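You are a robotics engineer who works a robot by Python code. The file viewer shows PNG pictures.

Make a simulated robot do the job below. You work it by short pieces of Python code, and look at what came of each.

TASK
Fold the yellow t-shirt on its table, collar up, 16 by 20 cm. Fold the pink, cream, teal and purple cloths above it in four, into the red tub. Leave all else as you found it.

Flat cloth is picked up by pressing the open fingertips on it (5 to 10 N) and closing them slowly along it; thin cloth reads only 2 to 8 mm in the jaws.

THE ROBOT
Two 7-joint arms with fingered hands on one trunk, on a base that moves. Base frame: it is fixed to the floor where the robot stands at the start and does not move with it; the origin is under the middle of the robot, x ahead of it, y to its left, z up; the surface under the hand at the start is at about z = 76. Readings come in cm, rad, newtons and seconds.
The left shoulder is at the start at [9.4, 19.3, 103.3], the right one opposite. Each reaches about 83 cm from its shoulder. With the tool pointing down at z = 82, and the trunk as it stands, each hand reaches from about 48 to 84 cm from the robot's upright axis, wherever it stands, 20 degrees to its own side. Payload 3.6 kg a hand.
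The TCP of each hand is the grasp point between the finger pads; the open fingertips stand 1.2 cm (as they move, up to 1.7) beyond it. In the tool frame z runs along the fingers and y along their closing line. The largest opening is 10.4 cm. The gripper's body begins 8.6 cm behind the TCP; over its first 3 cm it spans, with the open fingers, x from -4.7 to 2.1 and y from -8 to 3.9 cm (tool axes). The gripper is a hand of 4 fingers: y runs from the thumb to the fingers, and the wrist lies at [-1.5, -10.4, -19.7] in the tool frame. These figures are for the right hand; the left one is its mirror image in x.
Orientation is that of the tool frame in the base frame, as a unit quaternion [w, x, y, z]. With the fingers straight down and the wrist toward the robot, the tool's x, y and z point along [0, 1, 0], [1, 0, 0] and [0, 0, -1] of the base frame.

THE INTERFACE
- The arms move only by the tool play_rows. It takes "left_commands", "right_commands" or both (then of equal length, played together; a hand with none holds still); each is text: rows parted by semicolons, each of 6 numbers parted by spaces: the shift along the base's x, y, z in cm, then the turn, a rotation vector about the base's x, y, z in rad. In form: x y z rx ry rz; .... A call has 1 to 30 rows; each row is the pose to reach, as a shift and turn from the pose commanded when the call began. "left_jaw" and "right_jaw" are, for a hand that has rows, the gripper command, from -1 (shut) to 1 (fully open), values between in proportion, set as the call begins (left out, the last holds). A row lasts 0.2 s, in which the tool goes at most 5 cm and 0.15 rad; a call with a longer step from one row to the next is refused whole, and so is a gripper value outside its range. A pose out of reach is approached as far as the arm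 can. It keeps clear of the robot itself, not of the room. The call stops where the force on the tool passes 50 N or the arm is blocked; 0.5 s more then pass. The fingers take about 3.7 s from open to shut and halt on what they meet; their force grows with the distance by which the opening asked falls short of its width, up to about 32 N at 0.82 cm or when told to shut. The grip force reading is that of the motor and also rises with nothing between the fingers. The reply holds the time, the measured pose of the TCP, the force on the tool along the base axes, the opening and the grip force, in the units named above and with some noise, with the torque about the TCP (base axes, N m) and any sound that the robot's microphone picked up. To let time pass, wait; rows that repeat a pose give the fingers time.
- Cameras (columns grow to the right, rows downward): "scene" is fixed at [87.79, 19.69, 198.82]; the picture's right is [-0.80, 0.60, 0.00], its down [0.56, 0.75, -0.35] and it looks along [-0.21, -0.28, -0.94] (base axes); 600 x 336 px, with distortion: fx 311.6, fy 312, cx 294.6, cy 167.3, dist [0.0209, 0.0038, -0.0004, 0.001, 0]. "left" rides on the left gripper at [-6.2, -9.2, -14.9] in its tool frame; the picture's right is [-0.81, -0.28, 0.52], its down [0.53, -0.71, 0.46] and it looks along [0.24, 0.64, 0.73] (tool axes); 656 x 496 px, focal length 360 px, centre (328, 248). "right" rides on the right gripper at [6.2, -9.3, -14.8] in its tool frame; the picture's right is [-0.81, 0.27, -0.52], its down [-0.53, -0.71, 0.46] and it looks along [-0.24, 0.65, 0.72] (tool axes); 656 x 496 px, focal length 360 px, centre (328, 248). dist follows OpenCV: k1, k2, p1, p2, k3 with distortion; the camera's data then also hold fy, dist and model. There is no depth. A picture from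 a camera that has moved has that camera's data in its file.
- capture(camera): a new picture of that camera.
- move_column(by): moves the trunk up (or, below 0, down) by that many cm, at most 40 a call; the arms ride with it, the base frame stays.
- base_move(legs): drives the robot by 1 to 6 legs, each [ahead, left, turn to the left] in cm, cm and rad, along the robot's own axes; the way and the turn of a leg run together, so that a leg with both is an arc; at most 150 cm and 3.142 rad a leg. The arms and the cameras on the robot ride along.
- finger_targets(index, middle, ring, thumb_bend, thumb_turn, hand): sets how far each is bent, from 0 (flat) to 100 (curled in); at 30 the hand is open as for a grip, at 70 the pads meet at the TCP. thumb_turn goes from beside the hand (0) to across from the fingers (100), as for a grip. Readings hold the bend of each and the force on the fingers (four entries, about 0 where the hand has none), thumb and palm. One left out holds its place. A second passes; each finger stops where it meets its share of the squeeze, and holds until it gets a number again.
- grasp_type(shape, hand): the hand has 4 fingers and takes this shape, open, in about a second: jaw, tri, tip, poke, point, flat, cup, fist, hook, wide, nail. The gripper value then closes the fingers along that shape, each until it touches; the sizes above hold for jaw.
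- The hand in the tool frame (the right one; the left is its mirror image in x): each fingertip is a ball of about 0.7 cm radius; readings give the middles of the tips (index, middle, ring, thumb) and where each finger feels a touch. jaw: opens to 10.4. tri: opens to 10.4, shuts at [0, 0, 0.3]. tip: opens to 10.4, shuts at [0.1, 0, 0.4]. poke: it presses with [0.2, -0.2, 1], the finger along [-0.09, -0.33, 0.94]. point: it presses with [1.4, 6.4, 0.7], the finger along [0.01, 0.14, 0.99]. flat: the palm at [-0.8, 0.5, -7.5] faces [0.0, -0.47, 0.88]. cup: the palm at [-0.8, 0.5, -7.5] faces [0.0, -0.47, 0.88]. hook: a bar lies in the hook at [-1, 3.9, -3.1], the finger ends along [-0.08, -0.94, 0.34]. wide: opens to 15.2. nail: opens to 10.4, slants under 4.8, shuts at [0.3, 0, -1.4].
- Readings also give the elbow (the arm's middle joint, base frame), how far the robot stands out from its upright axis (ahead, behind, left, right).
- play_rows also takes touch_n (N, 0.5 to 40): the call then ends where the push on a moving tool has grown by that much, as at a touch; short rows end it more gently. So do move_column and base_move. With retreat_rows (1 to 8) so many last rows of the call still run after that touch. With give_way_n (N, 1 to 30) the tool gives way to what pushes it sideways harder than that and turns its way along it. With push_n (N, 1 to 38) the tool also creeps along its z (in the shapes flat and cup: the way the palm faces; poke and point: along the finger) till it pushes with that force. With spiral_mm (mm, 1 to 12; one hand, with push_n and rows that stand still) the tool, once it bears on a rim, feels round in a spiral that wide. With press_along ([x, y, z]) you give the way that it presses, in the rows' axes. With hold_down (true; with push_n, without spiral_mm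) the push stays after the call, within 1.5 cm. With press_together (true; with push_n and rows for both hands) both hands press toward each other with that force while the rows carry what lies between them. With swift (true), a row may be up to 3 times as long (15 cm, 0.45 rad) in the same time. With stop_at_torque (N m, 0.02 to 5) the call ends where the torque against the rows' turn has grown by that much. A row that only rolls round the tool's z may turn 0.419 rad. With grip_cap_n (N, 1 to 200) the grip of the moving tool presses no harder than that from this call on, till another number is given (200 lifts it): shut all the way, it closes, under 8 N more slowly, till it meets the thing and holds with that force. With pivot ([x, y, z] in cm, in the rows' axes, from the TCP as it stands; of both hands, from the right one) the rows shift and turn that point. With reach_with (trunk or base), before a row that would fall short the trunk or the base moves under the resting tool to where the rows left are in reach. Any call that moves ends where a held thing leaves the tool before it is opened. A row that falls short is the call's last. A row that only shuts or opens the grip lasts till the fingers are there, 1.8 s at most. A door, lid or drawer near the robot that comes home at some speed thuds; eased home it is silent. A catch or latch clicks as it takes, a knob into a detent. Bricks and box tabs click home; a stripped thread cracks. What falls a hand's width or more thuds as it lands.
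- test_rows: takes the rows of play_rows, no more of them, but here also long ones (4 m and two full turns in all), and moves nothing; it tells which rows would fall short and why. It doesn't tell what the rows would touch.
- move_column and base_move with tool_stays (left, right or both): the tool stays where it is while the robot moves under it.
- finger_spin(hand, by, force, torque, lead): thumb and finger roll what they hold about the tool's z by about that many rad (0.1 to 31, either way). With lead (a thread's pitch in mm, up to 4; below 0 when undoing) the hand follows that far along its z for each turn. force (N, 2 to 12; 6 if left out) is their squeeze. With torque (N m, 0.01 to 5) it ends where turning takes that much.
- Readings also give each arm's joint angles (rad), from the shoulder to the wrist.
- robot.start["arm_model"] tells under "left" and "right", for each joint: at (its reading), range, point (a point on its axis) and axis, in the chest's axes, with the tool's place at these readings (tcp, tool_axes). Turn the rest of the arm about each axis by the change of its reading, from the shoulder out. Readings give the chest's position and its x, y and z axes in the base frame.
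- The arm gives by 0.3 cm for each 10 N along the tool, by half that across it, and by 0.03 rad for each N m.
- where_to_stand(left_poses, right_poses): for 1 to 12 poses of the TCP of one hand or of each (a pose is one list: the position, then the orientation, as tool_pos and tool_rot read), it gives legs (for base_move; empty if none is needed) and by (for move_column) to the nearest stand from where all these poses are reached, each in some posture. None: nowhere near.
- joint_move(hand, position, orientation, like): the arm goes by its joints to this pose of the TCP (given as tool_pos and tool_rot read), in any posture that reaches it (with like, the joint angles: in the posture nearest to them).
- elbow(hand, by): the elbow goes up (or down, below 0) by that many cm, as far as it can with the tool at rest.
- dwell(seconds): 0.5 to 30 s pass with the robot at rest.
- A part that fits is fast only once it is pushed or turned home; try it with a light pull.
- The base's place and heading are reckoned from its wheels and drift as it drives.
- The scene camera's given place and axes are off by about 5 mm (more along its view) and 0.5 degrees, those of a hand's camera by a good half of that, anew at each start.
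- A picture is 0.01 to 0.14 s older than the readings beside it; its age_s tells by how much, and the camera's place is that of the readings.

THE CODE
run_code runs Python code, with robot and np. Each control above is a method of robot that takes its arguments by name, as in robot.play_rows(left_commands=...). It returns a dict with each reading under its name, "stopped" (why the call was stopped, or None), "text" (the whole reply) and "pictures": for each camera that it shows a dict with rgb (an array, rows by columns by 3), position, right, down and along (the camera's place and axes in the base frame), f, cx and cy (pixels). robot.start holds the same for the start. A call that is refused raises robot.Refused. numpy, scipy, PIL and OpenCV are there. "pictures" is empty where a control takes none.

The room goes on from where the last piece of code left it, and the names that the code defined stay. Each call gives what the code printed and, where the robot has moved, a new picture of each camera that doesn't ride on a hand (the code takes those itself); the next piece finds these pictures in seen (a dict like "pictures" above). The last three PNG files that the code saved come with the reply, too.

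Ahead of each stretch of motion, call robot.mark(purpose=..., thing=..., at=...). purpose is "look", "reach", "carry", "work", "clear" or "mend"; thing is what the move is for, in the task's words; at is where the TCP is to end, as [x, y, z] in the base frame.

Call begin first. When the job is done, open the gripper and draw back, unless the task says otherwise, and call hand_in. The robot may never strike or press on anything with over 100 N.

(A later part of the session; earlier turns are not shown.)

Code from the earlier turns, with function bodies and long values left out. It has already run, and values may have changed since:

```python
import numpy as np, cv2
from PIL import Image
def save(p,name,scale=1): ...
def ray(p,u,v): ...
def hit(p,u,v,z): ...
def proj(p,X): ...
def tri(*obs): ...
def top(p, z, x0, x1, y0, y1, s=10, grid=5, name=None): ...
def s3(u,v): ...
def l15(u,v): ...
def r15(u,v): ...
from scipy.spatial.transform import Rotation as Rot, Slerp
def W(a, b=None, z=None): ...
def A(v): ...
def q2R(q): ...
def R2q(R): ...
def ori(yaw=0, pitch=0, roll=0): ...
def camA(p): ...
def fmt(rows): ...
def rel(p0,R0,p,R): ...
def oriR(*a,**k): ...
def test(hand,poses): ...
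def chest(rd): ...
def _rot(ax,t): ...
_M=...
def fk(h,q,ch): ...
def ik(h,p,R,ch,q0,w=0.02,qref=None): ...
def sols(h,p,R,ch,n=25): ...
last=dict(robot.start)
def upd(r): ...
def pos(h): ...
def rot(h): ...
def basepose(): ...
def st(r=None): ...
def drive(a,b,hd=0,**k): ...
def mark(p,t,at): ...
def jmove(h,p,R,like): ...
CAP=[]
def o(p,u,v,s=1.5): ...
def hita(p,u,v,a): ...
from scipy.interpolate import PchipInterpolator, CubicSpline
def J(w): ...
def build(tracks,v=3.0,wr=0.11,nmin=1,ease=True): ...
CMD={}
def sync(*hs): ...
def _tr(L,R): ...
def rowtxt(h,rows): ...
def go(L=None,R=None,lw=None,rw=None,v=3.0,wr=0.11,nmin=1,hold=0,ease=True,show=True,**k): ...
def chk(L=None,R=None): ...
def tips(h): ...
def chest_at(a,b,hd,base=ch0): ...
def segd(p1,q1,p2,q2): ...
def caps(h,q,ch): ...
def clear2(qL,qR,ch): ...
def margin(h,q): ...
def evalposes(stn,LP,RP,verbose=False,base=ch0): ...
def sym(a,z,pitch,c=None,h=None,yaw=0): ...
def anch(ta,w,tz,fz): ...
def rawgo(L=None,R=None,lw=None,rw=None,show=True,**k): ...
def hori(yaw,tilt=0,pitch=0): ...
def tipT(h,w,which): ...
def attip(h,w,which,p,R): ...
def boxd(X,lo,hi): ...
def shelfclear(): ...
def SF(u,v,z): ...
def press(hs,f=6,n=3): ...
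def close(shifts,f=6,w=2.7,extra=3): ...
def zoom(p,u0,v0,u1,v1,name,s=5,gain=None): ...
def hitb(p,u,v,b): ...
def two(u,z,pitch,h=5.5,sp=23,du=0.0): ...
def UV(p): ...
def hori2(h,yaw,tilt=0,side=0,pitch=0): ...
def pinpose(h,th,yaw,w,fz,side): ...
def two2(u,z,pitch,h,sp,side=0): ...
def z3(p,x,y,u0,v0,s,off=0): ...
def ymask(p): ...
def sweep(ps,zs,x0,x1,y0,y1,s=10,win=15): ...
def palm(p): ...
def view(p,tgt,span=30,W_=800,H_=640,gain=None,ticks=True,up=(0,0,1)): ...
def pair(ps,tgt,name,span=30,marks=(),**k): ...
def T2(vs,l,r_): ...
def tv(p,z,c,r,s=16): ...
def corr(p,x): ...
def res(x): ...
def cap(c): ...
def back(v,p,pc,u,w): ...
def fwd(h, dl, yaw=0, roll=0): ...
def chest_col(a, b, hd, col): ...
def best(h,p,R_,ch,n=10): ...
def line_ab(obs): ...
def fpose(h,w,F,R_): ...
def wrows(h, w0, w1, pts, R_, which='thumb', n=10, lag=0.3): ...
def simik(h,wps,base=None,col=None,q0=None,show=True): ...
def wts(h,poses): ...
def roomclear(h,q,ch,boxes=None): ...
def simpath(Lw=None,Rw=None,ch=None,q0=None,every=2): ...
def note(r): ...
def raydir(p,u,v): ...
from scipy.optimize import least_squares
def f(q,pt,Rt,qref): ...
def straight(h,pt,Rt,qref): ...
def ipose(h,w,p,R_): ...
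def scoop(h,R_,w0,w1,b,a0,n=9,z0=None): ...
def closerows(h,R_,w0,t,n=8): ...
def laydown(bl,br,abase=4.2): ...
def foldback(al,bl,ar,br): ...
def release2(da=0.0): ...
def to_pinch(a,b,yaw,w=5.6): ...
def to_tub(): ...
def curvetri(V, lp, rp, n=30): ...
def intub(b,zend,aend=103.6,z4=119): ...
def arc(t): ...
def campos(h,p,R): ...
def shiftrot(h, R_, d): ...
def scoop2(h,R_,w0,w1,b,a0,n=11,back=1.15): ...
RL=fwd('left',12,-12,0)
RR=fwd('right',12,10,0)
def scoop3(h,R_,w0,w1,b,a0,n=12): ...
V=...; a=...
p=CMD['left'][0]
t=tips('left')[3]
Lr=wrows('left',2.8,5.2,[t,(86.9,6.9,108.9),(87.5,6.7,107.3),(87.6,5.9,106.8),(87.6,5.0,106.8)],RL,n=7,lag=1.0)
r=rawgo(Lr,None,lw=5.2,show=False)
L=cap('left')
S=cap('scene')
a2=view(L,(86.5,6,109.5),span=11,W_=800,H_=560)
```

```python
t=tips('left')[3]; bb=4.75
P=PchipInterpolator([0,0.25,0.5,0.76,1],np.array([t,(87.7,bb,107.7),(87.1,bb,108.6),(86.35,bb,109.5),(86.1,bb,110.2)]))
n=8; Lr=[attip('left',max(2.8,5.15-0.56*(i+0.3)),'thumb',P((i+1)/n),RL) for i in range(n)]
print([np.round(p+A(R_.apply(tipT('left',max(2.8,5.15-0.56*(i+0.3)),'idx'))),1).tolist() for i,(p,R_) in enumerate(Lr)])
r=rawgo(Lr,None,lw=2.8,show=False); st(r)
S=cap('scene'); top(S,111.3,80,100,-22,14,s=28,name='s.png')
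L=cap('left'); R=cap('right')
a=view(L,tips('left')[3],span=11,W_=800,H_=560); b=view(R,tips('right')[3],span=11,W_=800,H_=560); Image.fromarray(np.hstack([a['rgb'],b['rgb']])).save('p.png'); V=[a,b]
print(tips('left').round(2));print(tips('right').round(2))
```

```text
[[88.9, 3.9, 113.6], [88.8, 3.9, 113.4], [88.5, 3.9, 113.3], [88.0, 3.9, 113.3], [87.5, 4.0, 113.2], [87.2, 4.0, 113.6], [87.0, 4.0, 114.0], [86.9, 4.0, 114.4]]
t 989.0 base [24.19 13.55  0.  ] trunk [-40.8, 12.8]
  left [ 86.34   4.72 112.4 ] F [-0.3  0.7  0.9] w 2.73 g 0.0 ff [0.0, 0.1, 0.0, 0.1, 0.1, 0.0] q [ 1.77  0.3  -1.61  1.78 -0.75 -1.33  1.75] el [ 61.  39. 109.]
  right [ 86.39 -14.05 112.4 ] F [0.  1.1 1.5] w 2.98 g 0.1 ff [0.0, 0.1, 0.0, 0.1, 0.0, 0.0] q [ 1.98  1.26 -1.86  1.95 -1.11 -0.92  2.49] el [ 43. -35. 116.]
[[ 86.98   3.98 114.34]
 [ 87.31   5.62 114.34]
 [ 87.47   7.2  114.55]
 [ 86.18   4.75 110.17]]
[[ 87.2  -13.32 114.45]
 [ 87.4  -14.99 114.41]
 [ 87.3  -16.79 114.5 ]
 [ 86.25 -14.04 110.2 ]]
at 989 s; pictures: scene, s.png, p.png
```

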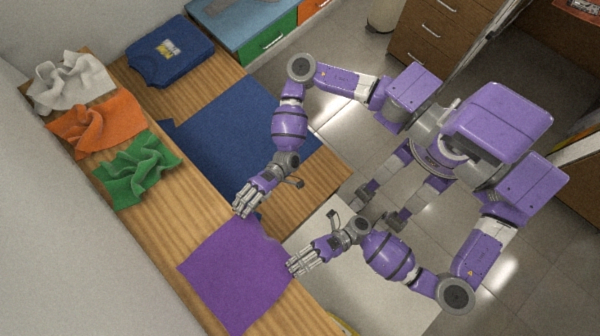

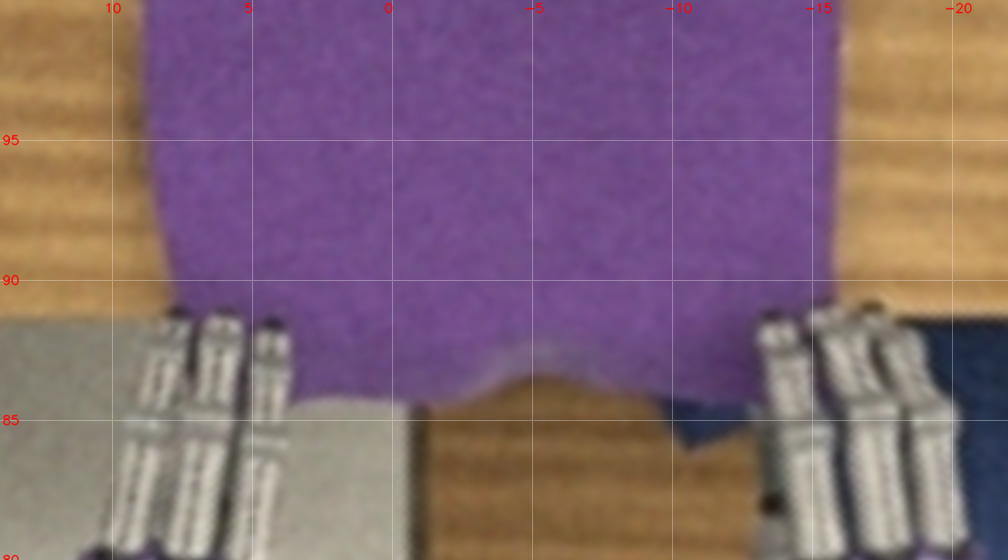

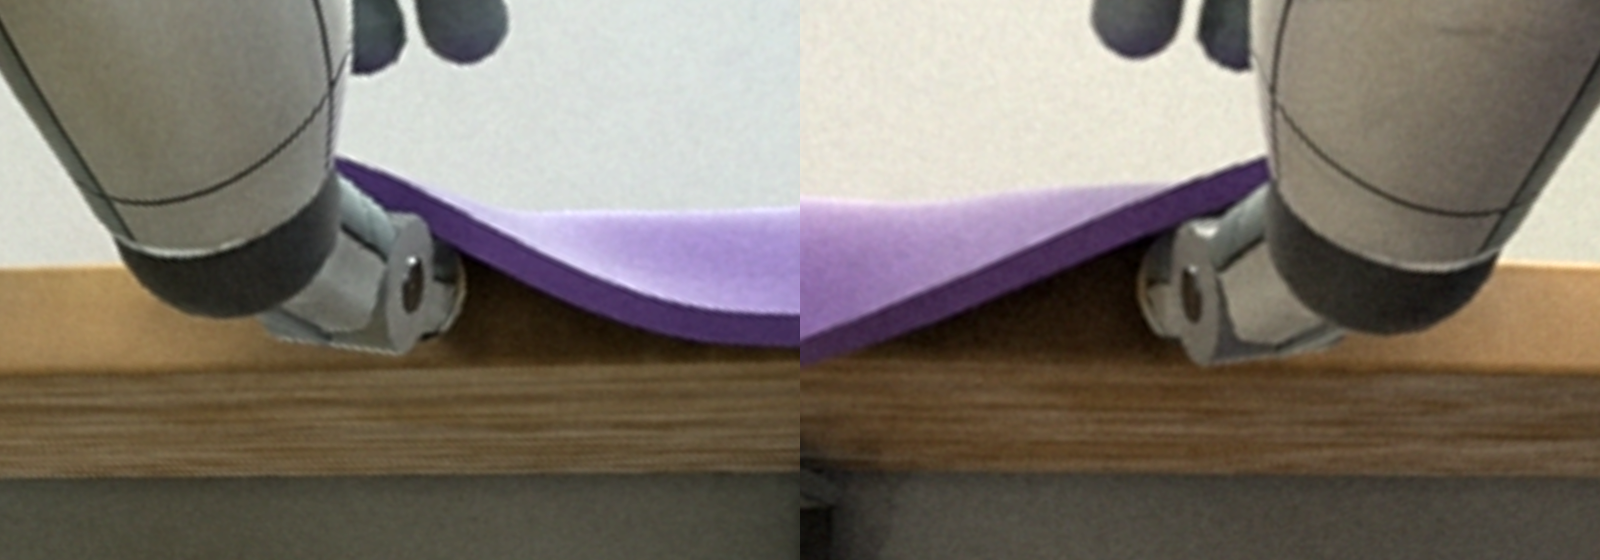

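```python
mark('reach','purple cloth',(86.2,4.7,111.6))
tl=tips('left')[3]; tr_=tips('right')[3]
r=rawgo(closerows('left',RL,2.8,tl+[0.05,0,0.3]),closerows('right',RR,2.9,tr_+[0.05,0,0.3]),lw=0,rw=0,grip_cap_n=8); note(r)
print(last['left_fingertips'],last['right_fingertips'])
ok=last['left_fingertips'][3][1]<-0.6 and last['right_fingertips'][3][1]<-0.6
Lw=[((85,7.2,114.5),fwd('left',19,-12,2)),((82.5,15,117),fwd('left',26,-13,4)),((80,23.7,118),fwd('left',32,-14,6))]
Rw=[((85,-12.3,114.5),fwd('right',19,12,2)),((82.5,-5,117),fwd('right',26,13,4)),((80,3.5,118),fwd('right',32,14,6))]
r=chk(Lw,Rw)
if ok and 'every row' in r['text']:
    mark('carry','purple cloth',(47,28,105))
    r=go(Lw,Rw,v=2.4); note(r)
    S=cap('scene'); top(S,114,70,114,-24,30,s=16,name='s.png')
    L=cap('left'); R=cap('right'); Image.fromarray(np.hstack([L['rgb'],R['rgb']])).save('lr.png')
```

```text
t 991.2 base [24.19 13.55  0.  ] trunk [-40.8, 12.8]
  left [ 86.13   4.79 111.42] F [-0.6  0.5  1.3] w 0.0 g 8.2 ff [0.0, 0.0, 0.1, 0.0, 0.0, 0.0] q [ 1.76  0.3  -1.63  1.78 -0.77 -1.34  1.77] el [ 61.  39. 109.]
  right [ 86.13 -14.01 111.53] F [-1.5  1.8  3.2] w 0.0 g 8.0 ff [0.1, 0.0, 0.1, 0.0, 0.0, 0.0] q [ 1.96  1.26 -1.86  1.94 -1.13 -0.94  2.5 ] el [ 43. -35. 116.]
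NOTE: ["left joints allow a turn about the tool's z of: [2.269, -2.443]", "right joints allow a turn about the tool's z of: [2.967, -1.396]"]
[[-0.72, 0.29, 0.44], [1.17, 0.41, 0.38], [2.86, 0.0, -0.02], [-0.15, -1.0, 0.4]] [[0.61, 0.37, 0.38], [-1.27, 0.37, 0.48], [-2.85, 0.01, 0.07], [-0.06, -1.13, 0.4]]
every row is in reach
t 994.1 base [24.19 13.55  0.  ] trunk [-40.8, 12.8]
  left [ 80.05  23.71 117.97] F [-0.5 -0.1  0. ] w 0.0 g 8.2 ff [0.0, 0.0, 0.0, 0.0, 0.0, 0.1] q [ 1.94  0.99 -1.37  2.39 -0.01 -1.2   1.57] el [ 51.  57. 116.]
  right [ 80.04   3.55 117.99] F [-0.4  1.8  1. ] w 0.0 g 8.0 ff [0.0, 0.0, 0.0, 0.0, 0.0, 0.1] q [ 2.33  0.97 -1.8   2.38 -0.03 -1.22  1.82] el [ 50. -30. 122.]
NOTE: ["left joints allow a turn about the tool's z of: [1.222, -0.873]", "right joints allow a turn about the tool's z of: [1.396, -1.222]"]
at 994 s; pictures: scene, s.png, lr.png
```

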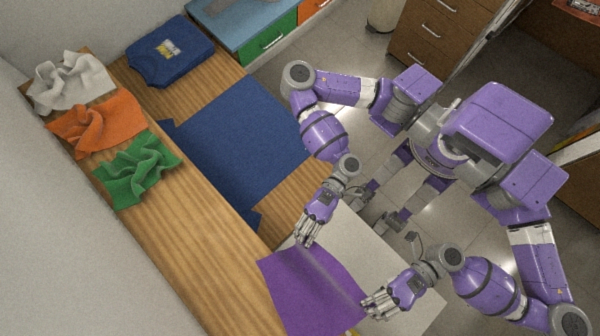

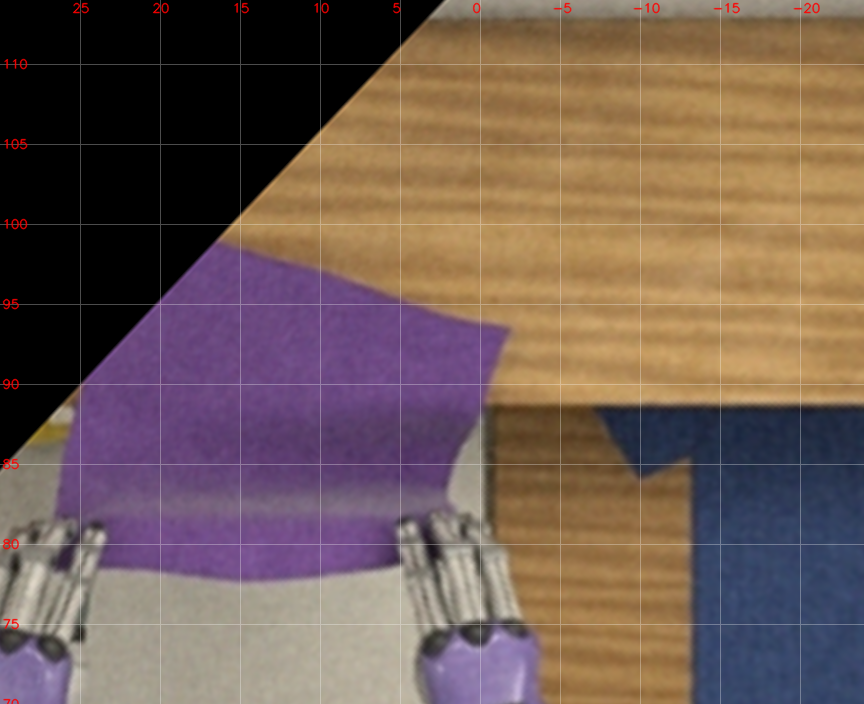

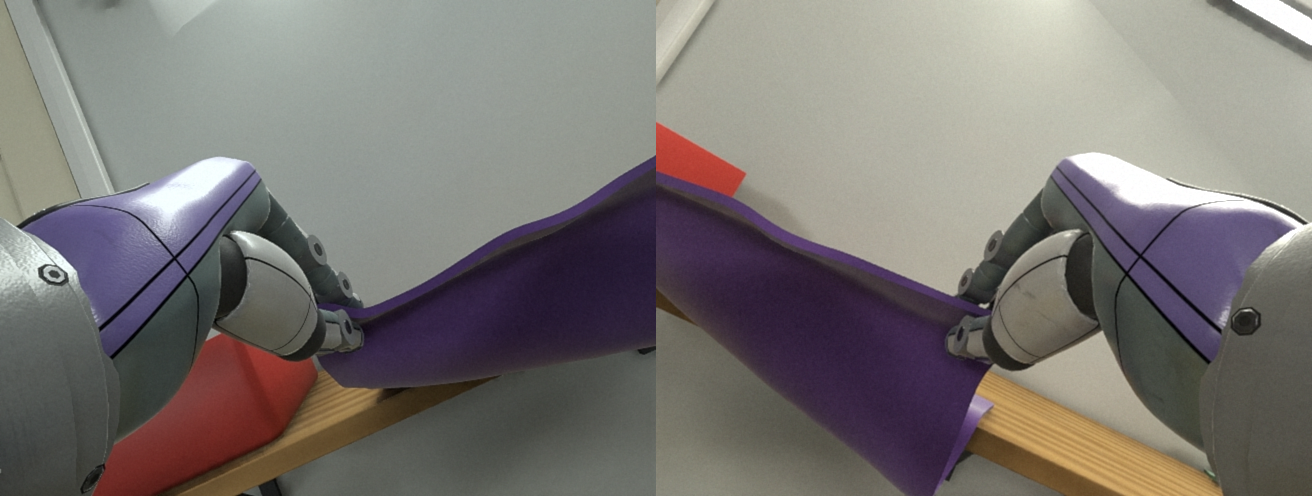

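```python
r=drive(-9.5,17.5,0); note(r); sync(); st(r)
print(last['left_fingertips'],last['right_fingertips'])
S=cap('scene'); top(S,105,35,70,-5,45,s=16,name='s.png')
L=cap('left'); R=cap('right'); Image.fromarray(np.hstack([L['rgb'],R['rgb']])).save('lr.png')
```

```text
t 996.9 base [-8.78 17.37 -0.  ] trunk [-40.8, 12.8]
  left [ 46.97  27.66 118.01] F [0.  0.1 0.6] w 0.0 g 7.7 ff [0.0, 0.0, 0.0, 0.0, 0.0, 0.0] q [ 1.94  0.99 -1.37  2.39 -0.01 -1.2   1.57] el [ 18.  61. 116.]
  right [ 46.93   7.52 117.97] F [0.  2.  1.2] w 0.0 g 8.5 ff [0.0, 0.0, 0.0, 0.0, 0.1, 0.0] q [ 2.33  0.97 -1.8   2.38 -0.03 -1.22  1.82] el [ 17. -26. 122.]
[[-0.72, 0.29, 0.44], [1.17, 0.41, 0.38], [2.86, 0.0, -0.02], [0.0, -1.01, 0.42]] [[0.74, 0.28, 0.4], [-1.27, 0.37, 0.48], [-2.85, 0.01, 0.07], [0.01, -1.29, 0.35]]
at 998 s; pictures: scene, s.png, lr.png
```

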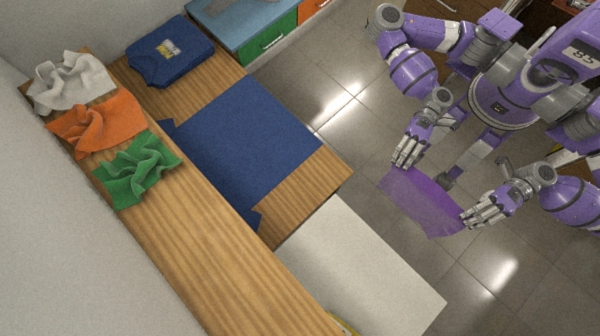

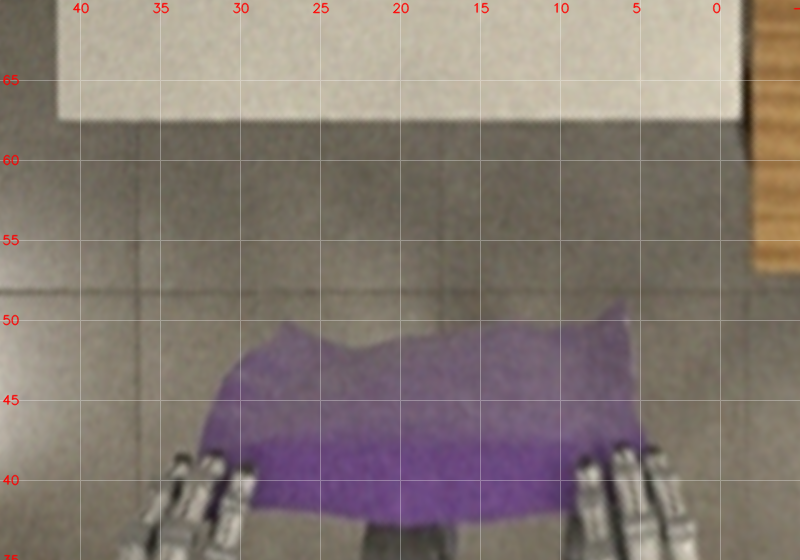

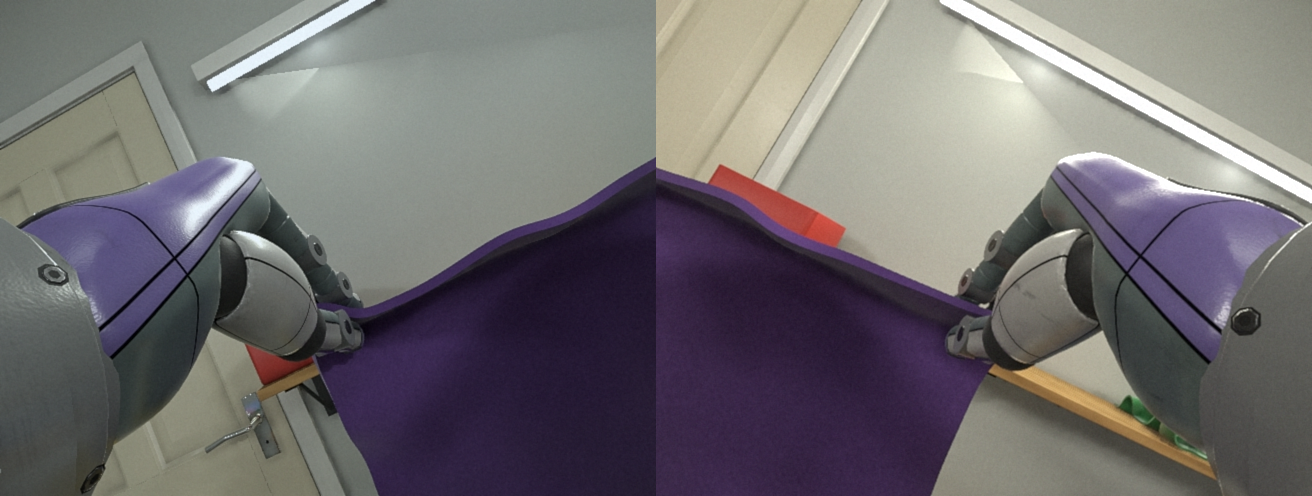

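```python
mark('work','purple cloth',(75,27.6,86.8))
laydown(27.65,7.5,abase=4.0)
S=cap('scene'); top(S,76.4,48,85,-5,40,s=22,name='s.png')
print(tips('left').round(1),tips('right').round(1))
L=cap('left'); R=cap('right')
a=view(L,tips('left')[3],span=9,W_=800,H_=560); b=view(R,tips('right')[3],span=9,W_=800,H_=560); Image.fromarray(np.hstack([a['rgb'],b['rgb']])).save('p.png'); V=[a,b]
top(S,87.0,66,82,-2,38,s=30,grid=2,name='s2.png');
```

```text
every row is in reach
t 1002.6 base [-8.81 17.37 -0.  ] trunk [-40.8, 12.8]
  left [62.03 27.58 86.79] F [-0.2 -0.3  0.4] w 0.0 g 7.7 ff [0.0, 0.0, 0.0, 0.0, 0.0, 0.1] q [ 1.58  0.6  -1.59  1.41 -0.46 -0.69  1.94] el [ 22.  52. 105.]
  right [62.04  7.56 86.79] F [-0.5  1.7  0.7] w 0.0 g 7.9 ff [0.0, 0.0, 0.0, 0.1, 0.1, 0.0] q [ 1.82  0.54 -1.99  1.4  -0.44 -0.78  2.25] el [ 25. -16. 110.]
NOTE: ["left joints allow a turn about the tool's z of: [5.585, -2.967]", "right joints allow a turn about the tool's z of: [2.793, -0.698]"]
t 1004.4 base [ 3.33 17.38 -0.  ] trunk [-40.9, 12.8]
  left [74.57 27.79 86.74] F [ 0.2 -0.5 -0.1] w 0.0 g 7.7 ff [0.0, 0.1, 0.0, 0.1, 0.0, 0.2] q [ 1.58  0.61 -1.59  1.41 -0.46 -0.69  1.94] el [ 35.  52. 105.]
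  right [74.6  7.7 86.7] F [-0.3  1.5  0.5] w 0.0 g 8.1 ff [0.0, 0.1, 0.0, 0.1, 0.0, 0.0] q [ 1.82  0.54 -1.99  1.4  -0.44 -0.78  2.25] el [ 38. -16. 110.]
[[75.  27.  86.7]
 [75.3 28.9 86.6]
 [75.  30.6 86.6]
 [74.2 27.6 85.8]] [[74.9  8.5 86.6]
 [75.3  6.7 86.5]
 [75.1  4.9 86.4]
 [73.9  7.7 85.6]]
at 1004 s; pictures: scene, s.png, p.png, s2.png
```

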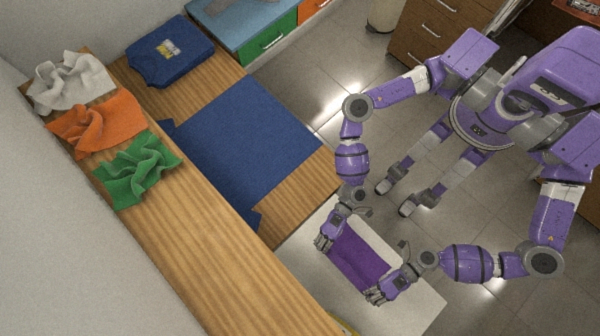

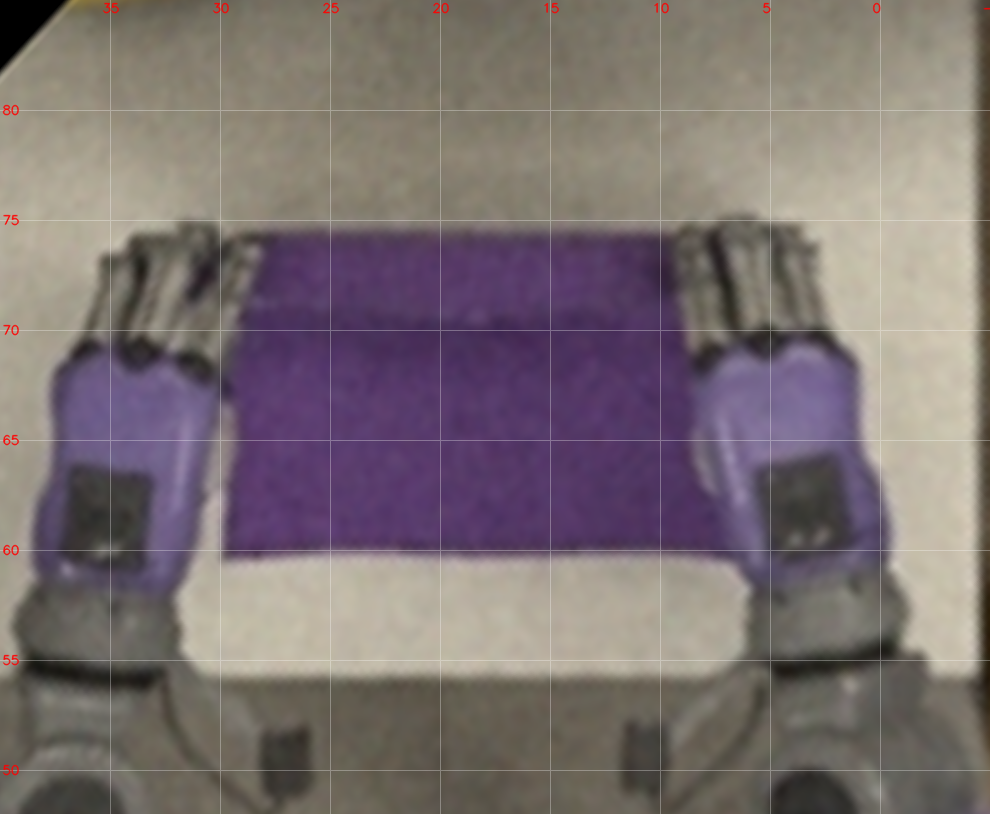

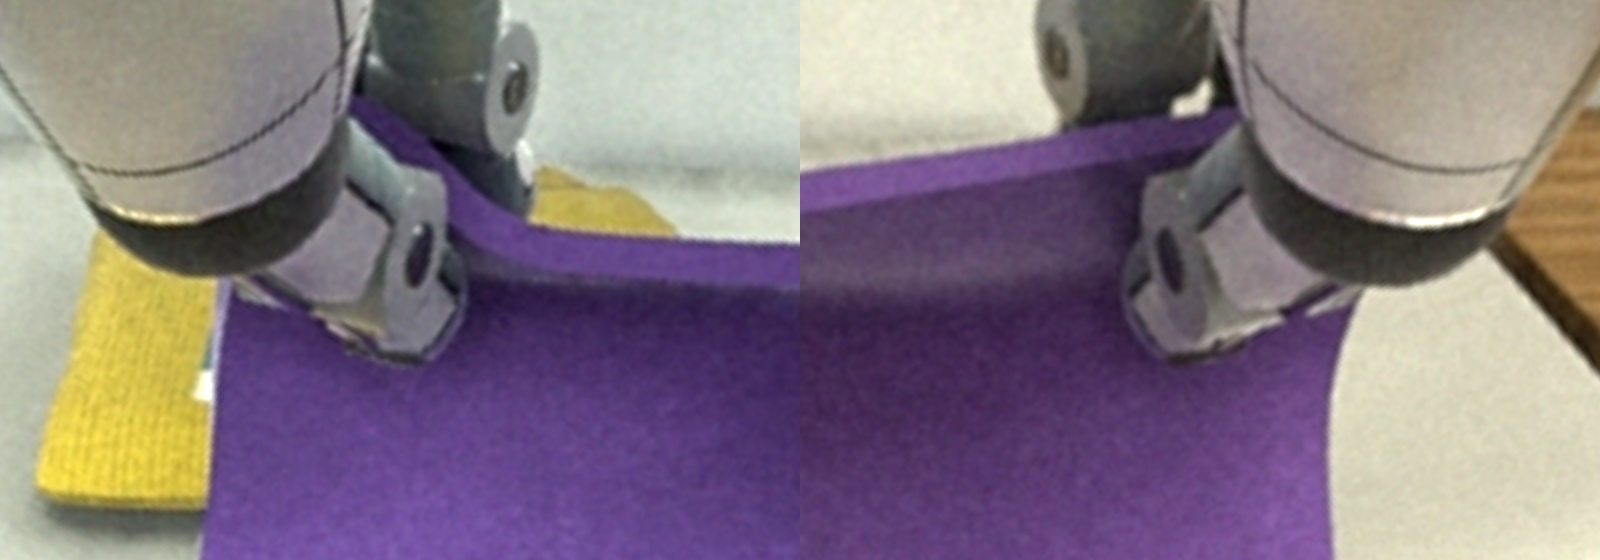

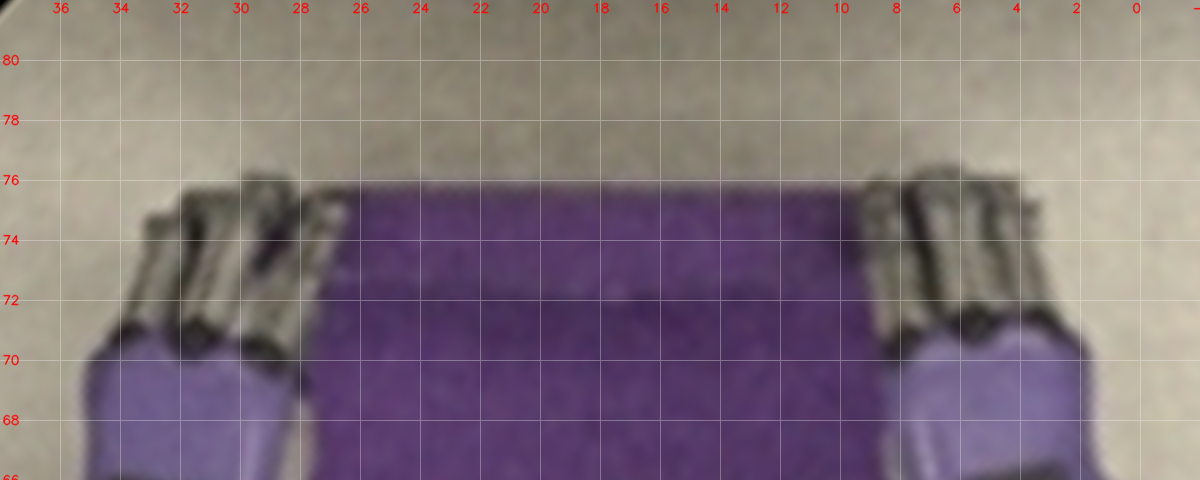

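```python
dl_=hita(V[0],225,300,74.9)[1]-pos('left')[1]; dr_=pos('right')[1]-hita(V[1],1355-800,300,74.9)[1]; print(dl_,dr_)
bl=29.7-dl_; br=5.0+dr_; print(bl,br,bl-br)
m=(bl+br)/2; bl=m+10.1; br=m-10.1
mark('work','purple cloth',(62.2,bl,78.5))
r=foldback(62.2,bl,61.9,br)
pl=cap('left'); pr=cap('right'); Image.fromarray(np.hstack([pl['rgb'],pr['rgb']])).save('lr.png'); ps=cap('scene'); top(ps,76.8,50,80,-2,38,s=22,name='t.png');
```

```text
2.0907742663326268 2.119697012151134
27.609225733667373 7.119697012151134 20.489528721516237
every row is in reach
t 1007.0 base [ 3.63 17.37 -0.  ] trunk [-40.9, 12.8]
  left [62.17 27.36 78.57] F [ 0.2 -0.6  0.4] w 0.0 g 8.0 ff [0.0, 0.0, 0.0, 0.0, 0.1, 0.0] q [ 1.4   0.72 -1.68  1.73 -0.53 -0.94  1.92] el [ 31.  55. 102.]
  right [61.92  7.27 78.57] F [0.1 1.8 0.8] w 0.0 g 8.5 ff [0.0, 0.0, 0.1, 0.1, 0.0, 0.1] q [ 1.68  0.65 -2.08  1.73 -0.48 -1.06  2.17] el [ 35. -19. 107.]
NOTE: ["left joints allow a turn about the tool's z of: [5.585, -3.316]", "right joints allow a turn about the tool's z of: [3.316, -1.047]"]
at 1007 s; pictures: scene, lr.png, t.png
```

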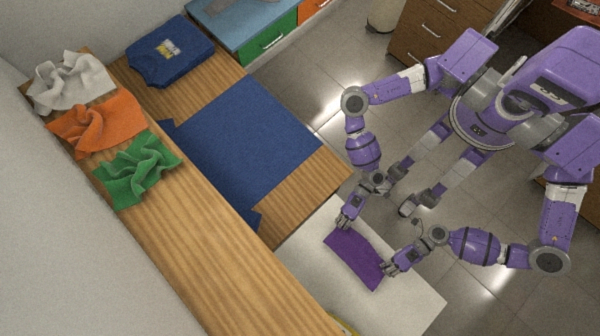

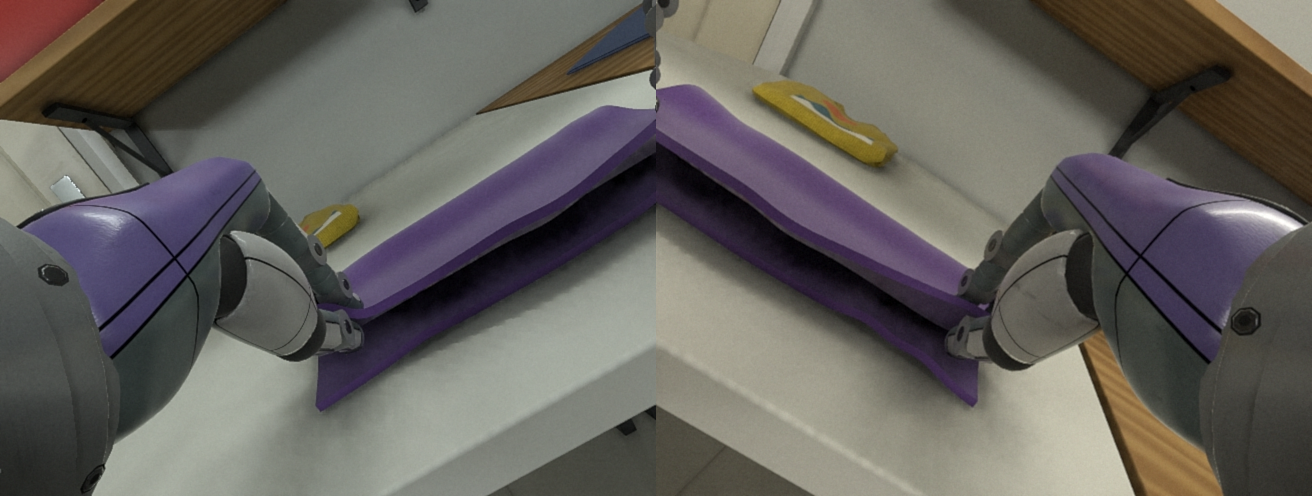

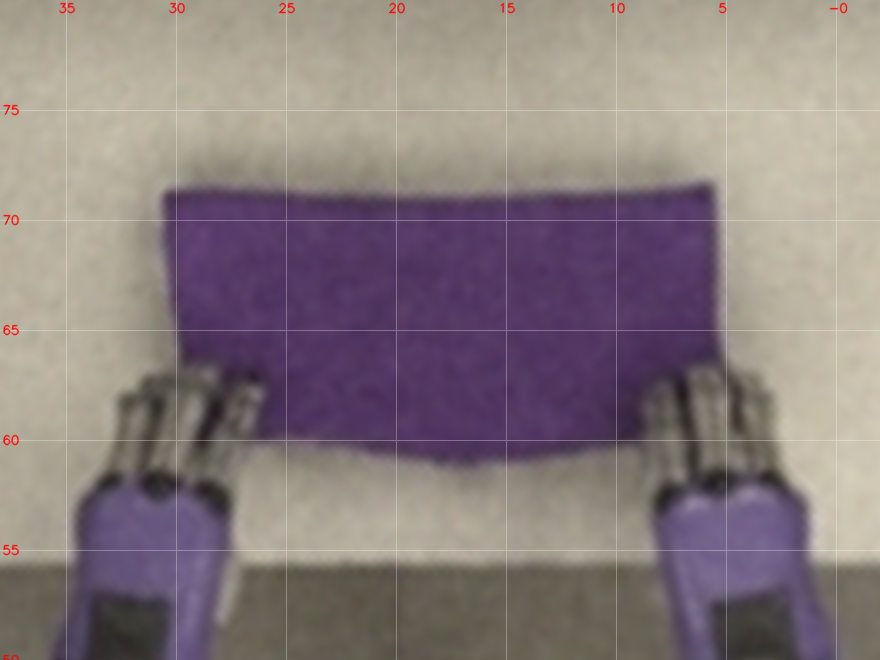

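```python
print(hit(pl,320,410,76.1).round(1),hit(pr,975-656,406,76.1).round(1))
mark('clear','purple cloth',(60.5,31.5,79.4))
r=release2(0); note(r)
pl=cap('left'); pr=cap('right'); Image.fromarray(np.hstack([pl['rgb'],pr['rgb']])).save('lr.png'); ps=cap('scene'); top(ps,76.8,50,80,-2,38,s=22,name='t.png');
```

```text
[59.5 30.  76.1] [59.   5.4 76.1]
t 1010.5 base [ 3.63 17.37 -0.  ] trunk [-40.9, 12.8]
  left [60.71 31.17 79.49] F [ 0.3  0.3 -0.2] w 3.11 g 0.1 ff [0.0, 0.1, 0.0, 0.1, 0.1, 0.0] q [ 1.41  0.85 -1.7   1.82 -0.56 -0.91  1.94] el [ 29.  58. 103.]
  right [60.08  3.31 79.41] F [-0.   0.8  0.5] w 2.84 g 0.0 ff [0.1, 0.0, 0.0, 0.0, 0.1, 0.0] q [ 1.72  0.78 -2.13  1.84 -0.54 -1.04  2.2 ] el [ 33. -22. 108.]
NOTE: ["left joints allow a turn about the tool's z of: [5.411, -3.491]", "right joints allow a turn about the tool's z of: [3.491, -1.571]"]
at 1010 s; pictures: scene, lr.png, t.png
```

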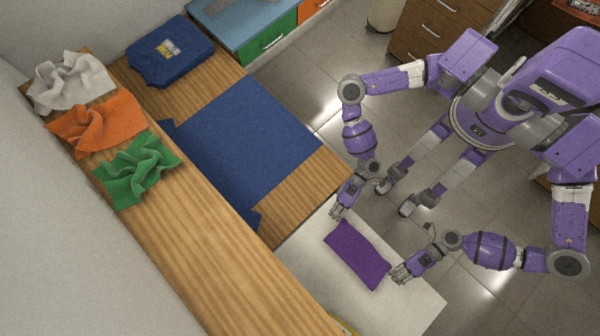

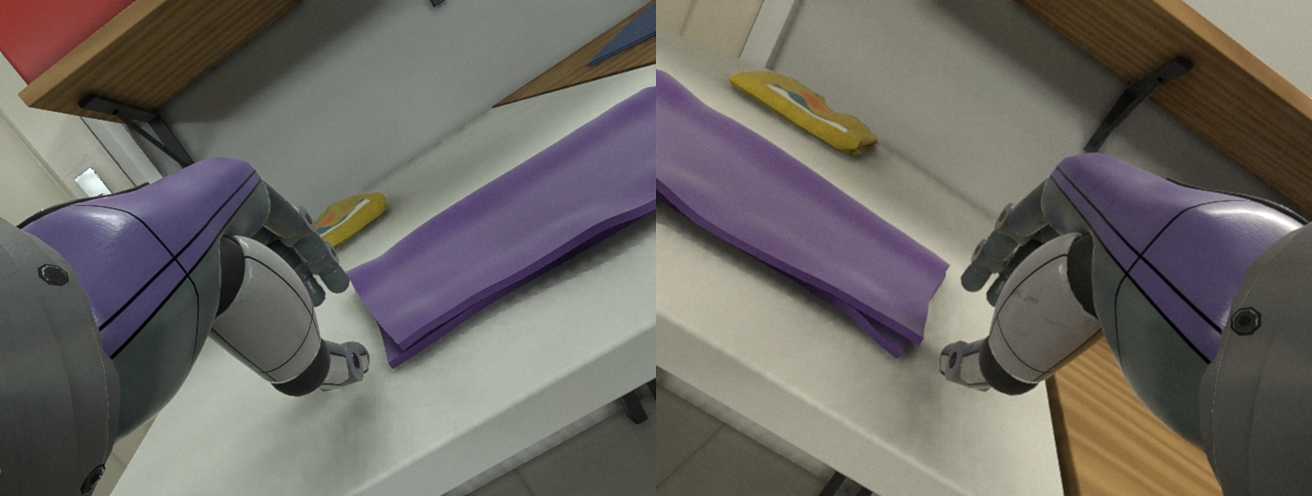

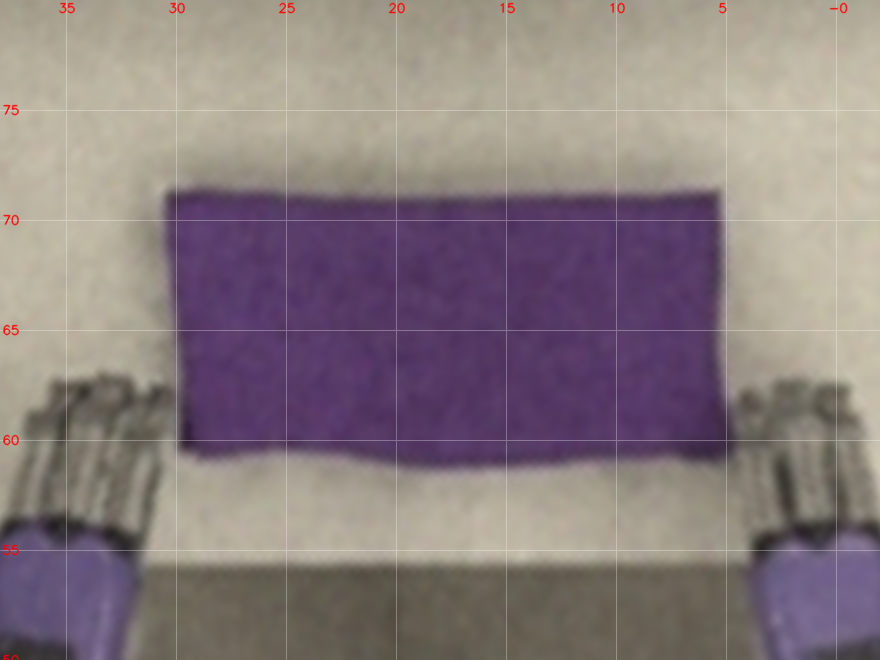

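```python
print(hit(pl,392,367,76.1).round(1),hit(pr,899-656,358,76.1).round(1),hit(pr,922-656,343,77).round(1))
mark('reach','purple cloth',(64.5,17.75,78.6))
r=to_pinch(64.5,17.75,-90,w=4.5); print(tips('left').round(1))
pl=cap('left'); pr=cap('right'); Image.fromarray(np.hstack([pl['rgb'],pr['rgb']])).save('lr.png')
```

```text
[59.4 30.  76.1] [58.6  5.5 76.1] [59.3  4.9 77. ]
NOTE: ["left joints allow a turn about the tool's z of: [5.585, -2.269]", "right joints allow a turn about the tool's z of: [2.094, -1.047]"]
left [66. 32. 85.] [ 1.8   0.86 -1.86  1.98  0.12 -0.79  1.31] 0.0 0.0 (7.6, 'white', 3)
left [65. 24. 84.] [ 2.24  0.5  -2.33  1.75  0.73 -0.23  0.89] 0.0 0.0 (7.0, 'white', 3)
left [64. 18. 80.] [ 2.18  0.07 -2.56  1.18  0.12  0.54  1.48] 0.0 0.0 (2.8, 'white', 3)
left [64. 18. 79.] [ 2.14  0.06 -2.56  1.14  0.12  0.54  1.46] 0.0 0.0 (1.1, 'white', 3)
every row is in reach
[[68.7 31.3 85.6]
 [69.2 32.7 85.9]
 [69.8 34.3 86.5]
 [63.7 34.2 83.7]]
at 1014 s; pictures: scene, lr.png
```

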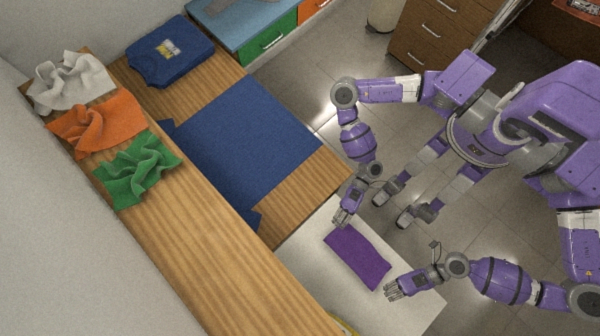

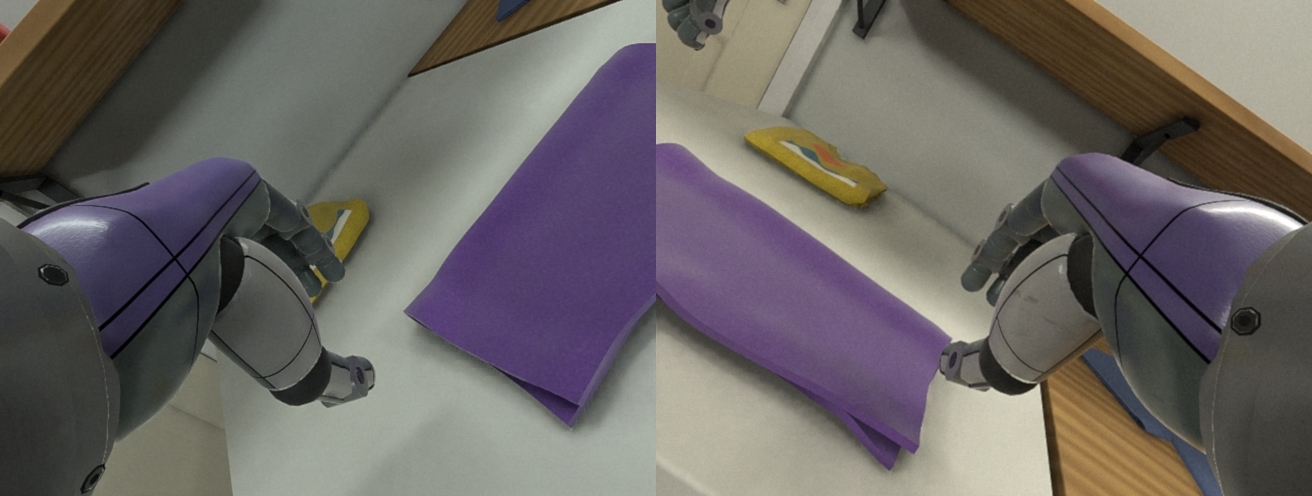

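```python
q0=np.array(last['left_joint angles']); ch=chest(last); lo,hi=_M['left']['rg'].T
RLp=hori(-90,0,0); tgt=np.array((64.5,17.9,82.0)); like=np.array([1.78,0.37,-1.62,1.27,1.88,-0.86,-0.88])
def f(q):
    p,Rm,_,_=fk('left',q,ch); return np.r_[(p-W(tgt)),20*Rot.from_matrix(Rm@RLp.as_matrix().T).as_rotvec(),0.3*(q-like)]
q1=least_squares(f,like,bounds=(lo,hi)).x; print(q0,q1.round(2))
for t in np.linspace(0,1,9):
    p,Rm,_,_=fk('left',q0+(q1-q0)*t,ch); print(A(p).round(1),A(Rm[:,2]).round(2))
```

```text
[ 1.78   0.874 -1.838  1.988  0.084 -0.824  1.354] [ 1.77  0.35 -1.63  1.22  1.88 -0.87 -0.91]
[66.2 33.  85. ] [ 0.37 -0.   -0.93]
[66.7 33.4 82.8] [ 0.29  0.12 -0.95]
[66.8 33.2 81. ] [ 0.2   0.21 -0.96]
[66.5 32.3 79.8] [ 0.13  0.26 -0.96]
[66.1 30.6 79.2] [ 0.07  0.29 -0.96]
[65.5 28.3 79. ] [ 0.03  0.27 -0.96]
[65.  25.3 79.4] [ 0.01  0.22 -0.98]
[64.6 21.8 80.4] [-0.    0.13 -0.99]
[64.5 17.9 82. ] [ 0. -0. -1.]
at 1014 s; pictures: none, as the robot has not moved
```

```python
tgt=np.array((64.5,18.5,87.0)); like=np.array([1.88,0.42,-1.62,1.38,1.86,-0.87,-0.78])
q1=least_squares(f,like,bounds=(lo,hi)).x
zs=[A(fk('left',q0+(q1-q0)*t,ch)[0])[2] for t in np.linspace(0,1,9)]; print(np.round(zs,1),q1.round(2))
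if min(zs)>81.3:
    r=jmove('left',tgt,RLp,q1); note(r); sync('left')
    r=go([((64.5,17.9,82),RLp),((64.5,17.75,78.6),RLp)],None,v=2.5); print(tips('left').round(1))
    pl=cap('left'); pr=cap('right'); Image.fromarray(np.hstack([pl['rgb'],pr['rgb']])).save('lr.png')
```

```text
[85.  83.4 82.3 81.7 81.6 82.1 83.1 84.7 87. ] [ 1.86  0.4  -1.62  1.31  1.9  -0.92 -0.84]
t 1017.9 base [10.01 21.34  0.  ] trunk [-40.9, 12.7]
  left [64.5  17.76 78.6 ] F [0.8 0.9 0. ] w 4.5 g 0.1 ff [0.0, 0.0, 0.0, 0.1, 0.0, 0.0] q [ 1.66  0.31 -1.53  1.13  1.79 -0.9  -0.96] el [ 46.  47. 106.]
  right [61.89  5.93 83.09] F [-0.2  0.2  0.8] w 2.84 g 0.1 ff [0.0, 0.0, 0.1, 0.0, 0.1, 0.0] q [ 1.72  0.96 -2.14  2.07 -0.67 -1.08  2.13] el [ 36. -22. 110.]
[[63.9 14.8 78.2]
 [65.5 14.8 78.2]
 [67.3 14.8 78.6]
 [64.4 20.8 78.3]]
at 1018 s; pictures: scene, lr.png
```

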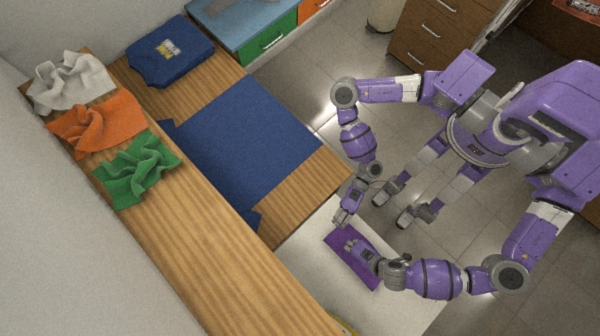

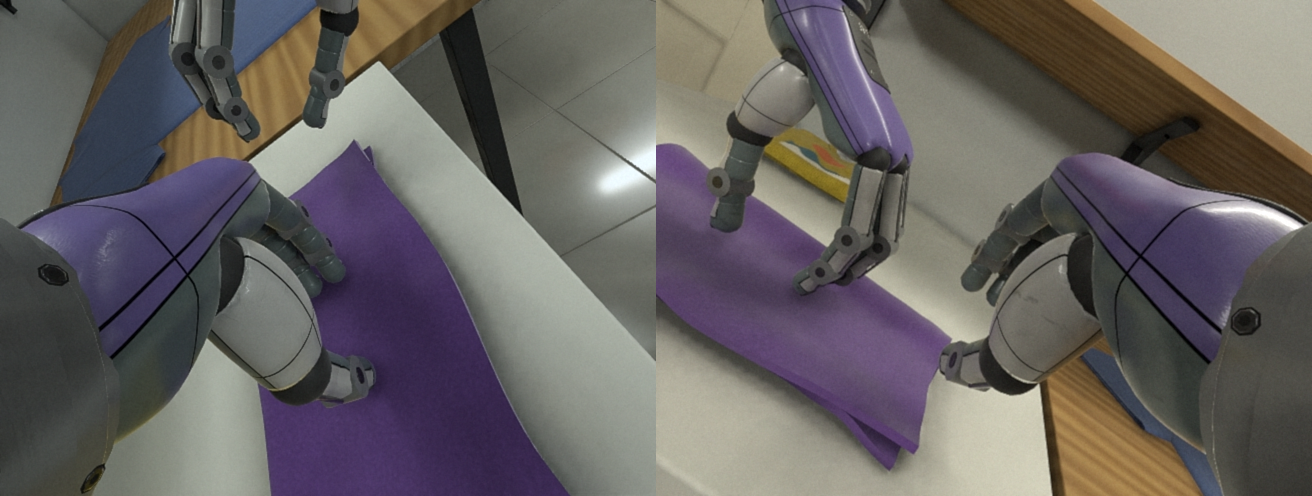

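```python
print('corner',hit(pr,891-656,471,76.1).round(1),hit(pr,917-656,452,77).round(1),'left cam',hit(pl,370,147,76.6).round(1),hit(pl,355,139,77.5).round(1))
for uv in ((440,256),(478,336),(520,420),(570,494)): print('open edge',hit(pl,*uv,77.4).round(1))
for uv in ((260,400),(271,490),(293,194)): print('fold',hit(pl,*uv,77.4).round(1))
pp=[p for c,t,p in CAP if c=='left' and 1013<t<1015][0]
print('left end',hit(pp,571,427,76.2).round(1),hit(pp,578,403,77.3).round(1),hit(pp,404,311,77.6).round(1))
```

```text
corner [58.3  5.4 76.1] [59.1  4.7 77. ] left cam [58.3  5.9 76.6] [58.9  5.3 77.5]
open edge [58.4 17.1 77.4]
open edge [58.9 21.5 77.4]
open edge [59.2 24.9 77.4]
open edge [59.1 27.4 77.4]
fold [70.7 19.2 77.4]
fold [70.9 23.5 77.4]
fold [64.9  6.1 77.4]
left end [59.2 30.1 76.2] [59.  29.1 77.3] [71.  30.2 77.6]
at 1018 s; pictures: none, as the robot has not moved
```

```python
P=np.array((64.4,17.72,77.9))
mark('work','purple cloth',(P[0]+0.5,P[1]+1.5,92))
r=go([(P,CMD['left'][1])],None,v=0.6,show=False,ease=False)
r=press(['left'],8.5); st(r)
p,R=CMD['left']
r=rawgo([(p,R)]*8,None,lw=0,push_n=8.5,grip_cap_n=12); print(last['left_fingertips'])
pl=cap('left'); pr=cap('right'); Image.fromarray(np.hstack([pl['rgb'],pr['rgb']])).save('lr.png')
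```

```text
t 1019.9 base [10.01 21.34  0.  ] trunk [-40.9, 12.7]
  left [64.46 17.7  77.69] F [-1.6  2.2  8.4] w 4.36 g 0.1 ff [0.1, 0.0, 0.1, 0.0, 0.0, 0.1] q [ 1.64  0.3  -1.55  1.11  1.8  -0.88 -0.99] el [ 45.  47. 106.]
  right [61.83  5.94 83.1 ] F [-0.3  0.4  0.5] w 2.84 g 0.1 ff [0.0, 0.0, 0.0, 0.0, 0.0, 0.0] q [ 1.72  0.96 -2.14  2.07 -0.67 -1.08  2.13] el [ 36. -22. 110.]
t 1023.6 base [10.01 21.34  0.  ] trunk [-40.9, 12.7]
  left [64.48 17.63 77.74] F [-1.   0.4  8.1] w 0.0 g 12.3 ff [0.0, 0.0, 0.0, 0.0, 0.0, 0.0] q [ 1.64  0.3  -1.55  1.12  1.8  -0.87 -0.98] el [ 45.  47. 106.]
  right [61.83  5.93 83.12] F [-0.1  0.5  0.8] w 2.84 g 0.0 ff [0.1, 0.0, 0.0, 0.0, 0.0, 0.0] q [ 1.72  0.96 -2.14  2.07 -0.67 -1.08  2.13] el [ 36. -22. 110.]
[[-0.62, 0.21, 0.41], [0.98, 0.29, 0.42], [2.8, 0.07, -0.01], [0.23, -1.69, 0.25]]
at 1024 s; pictures: scene, lr.png
```

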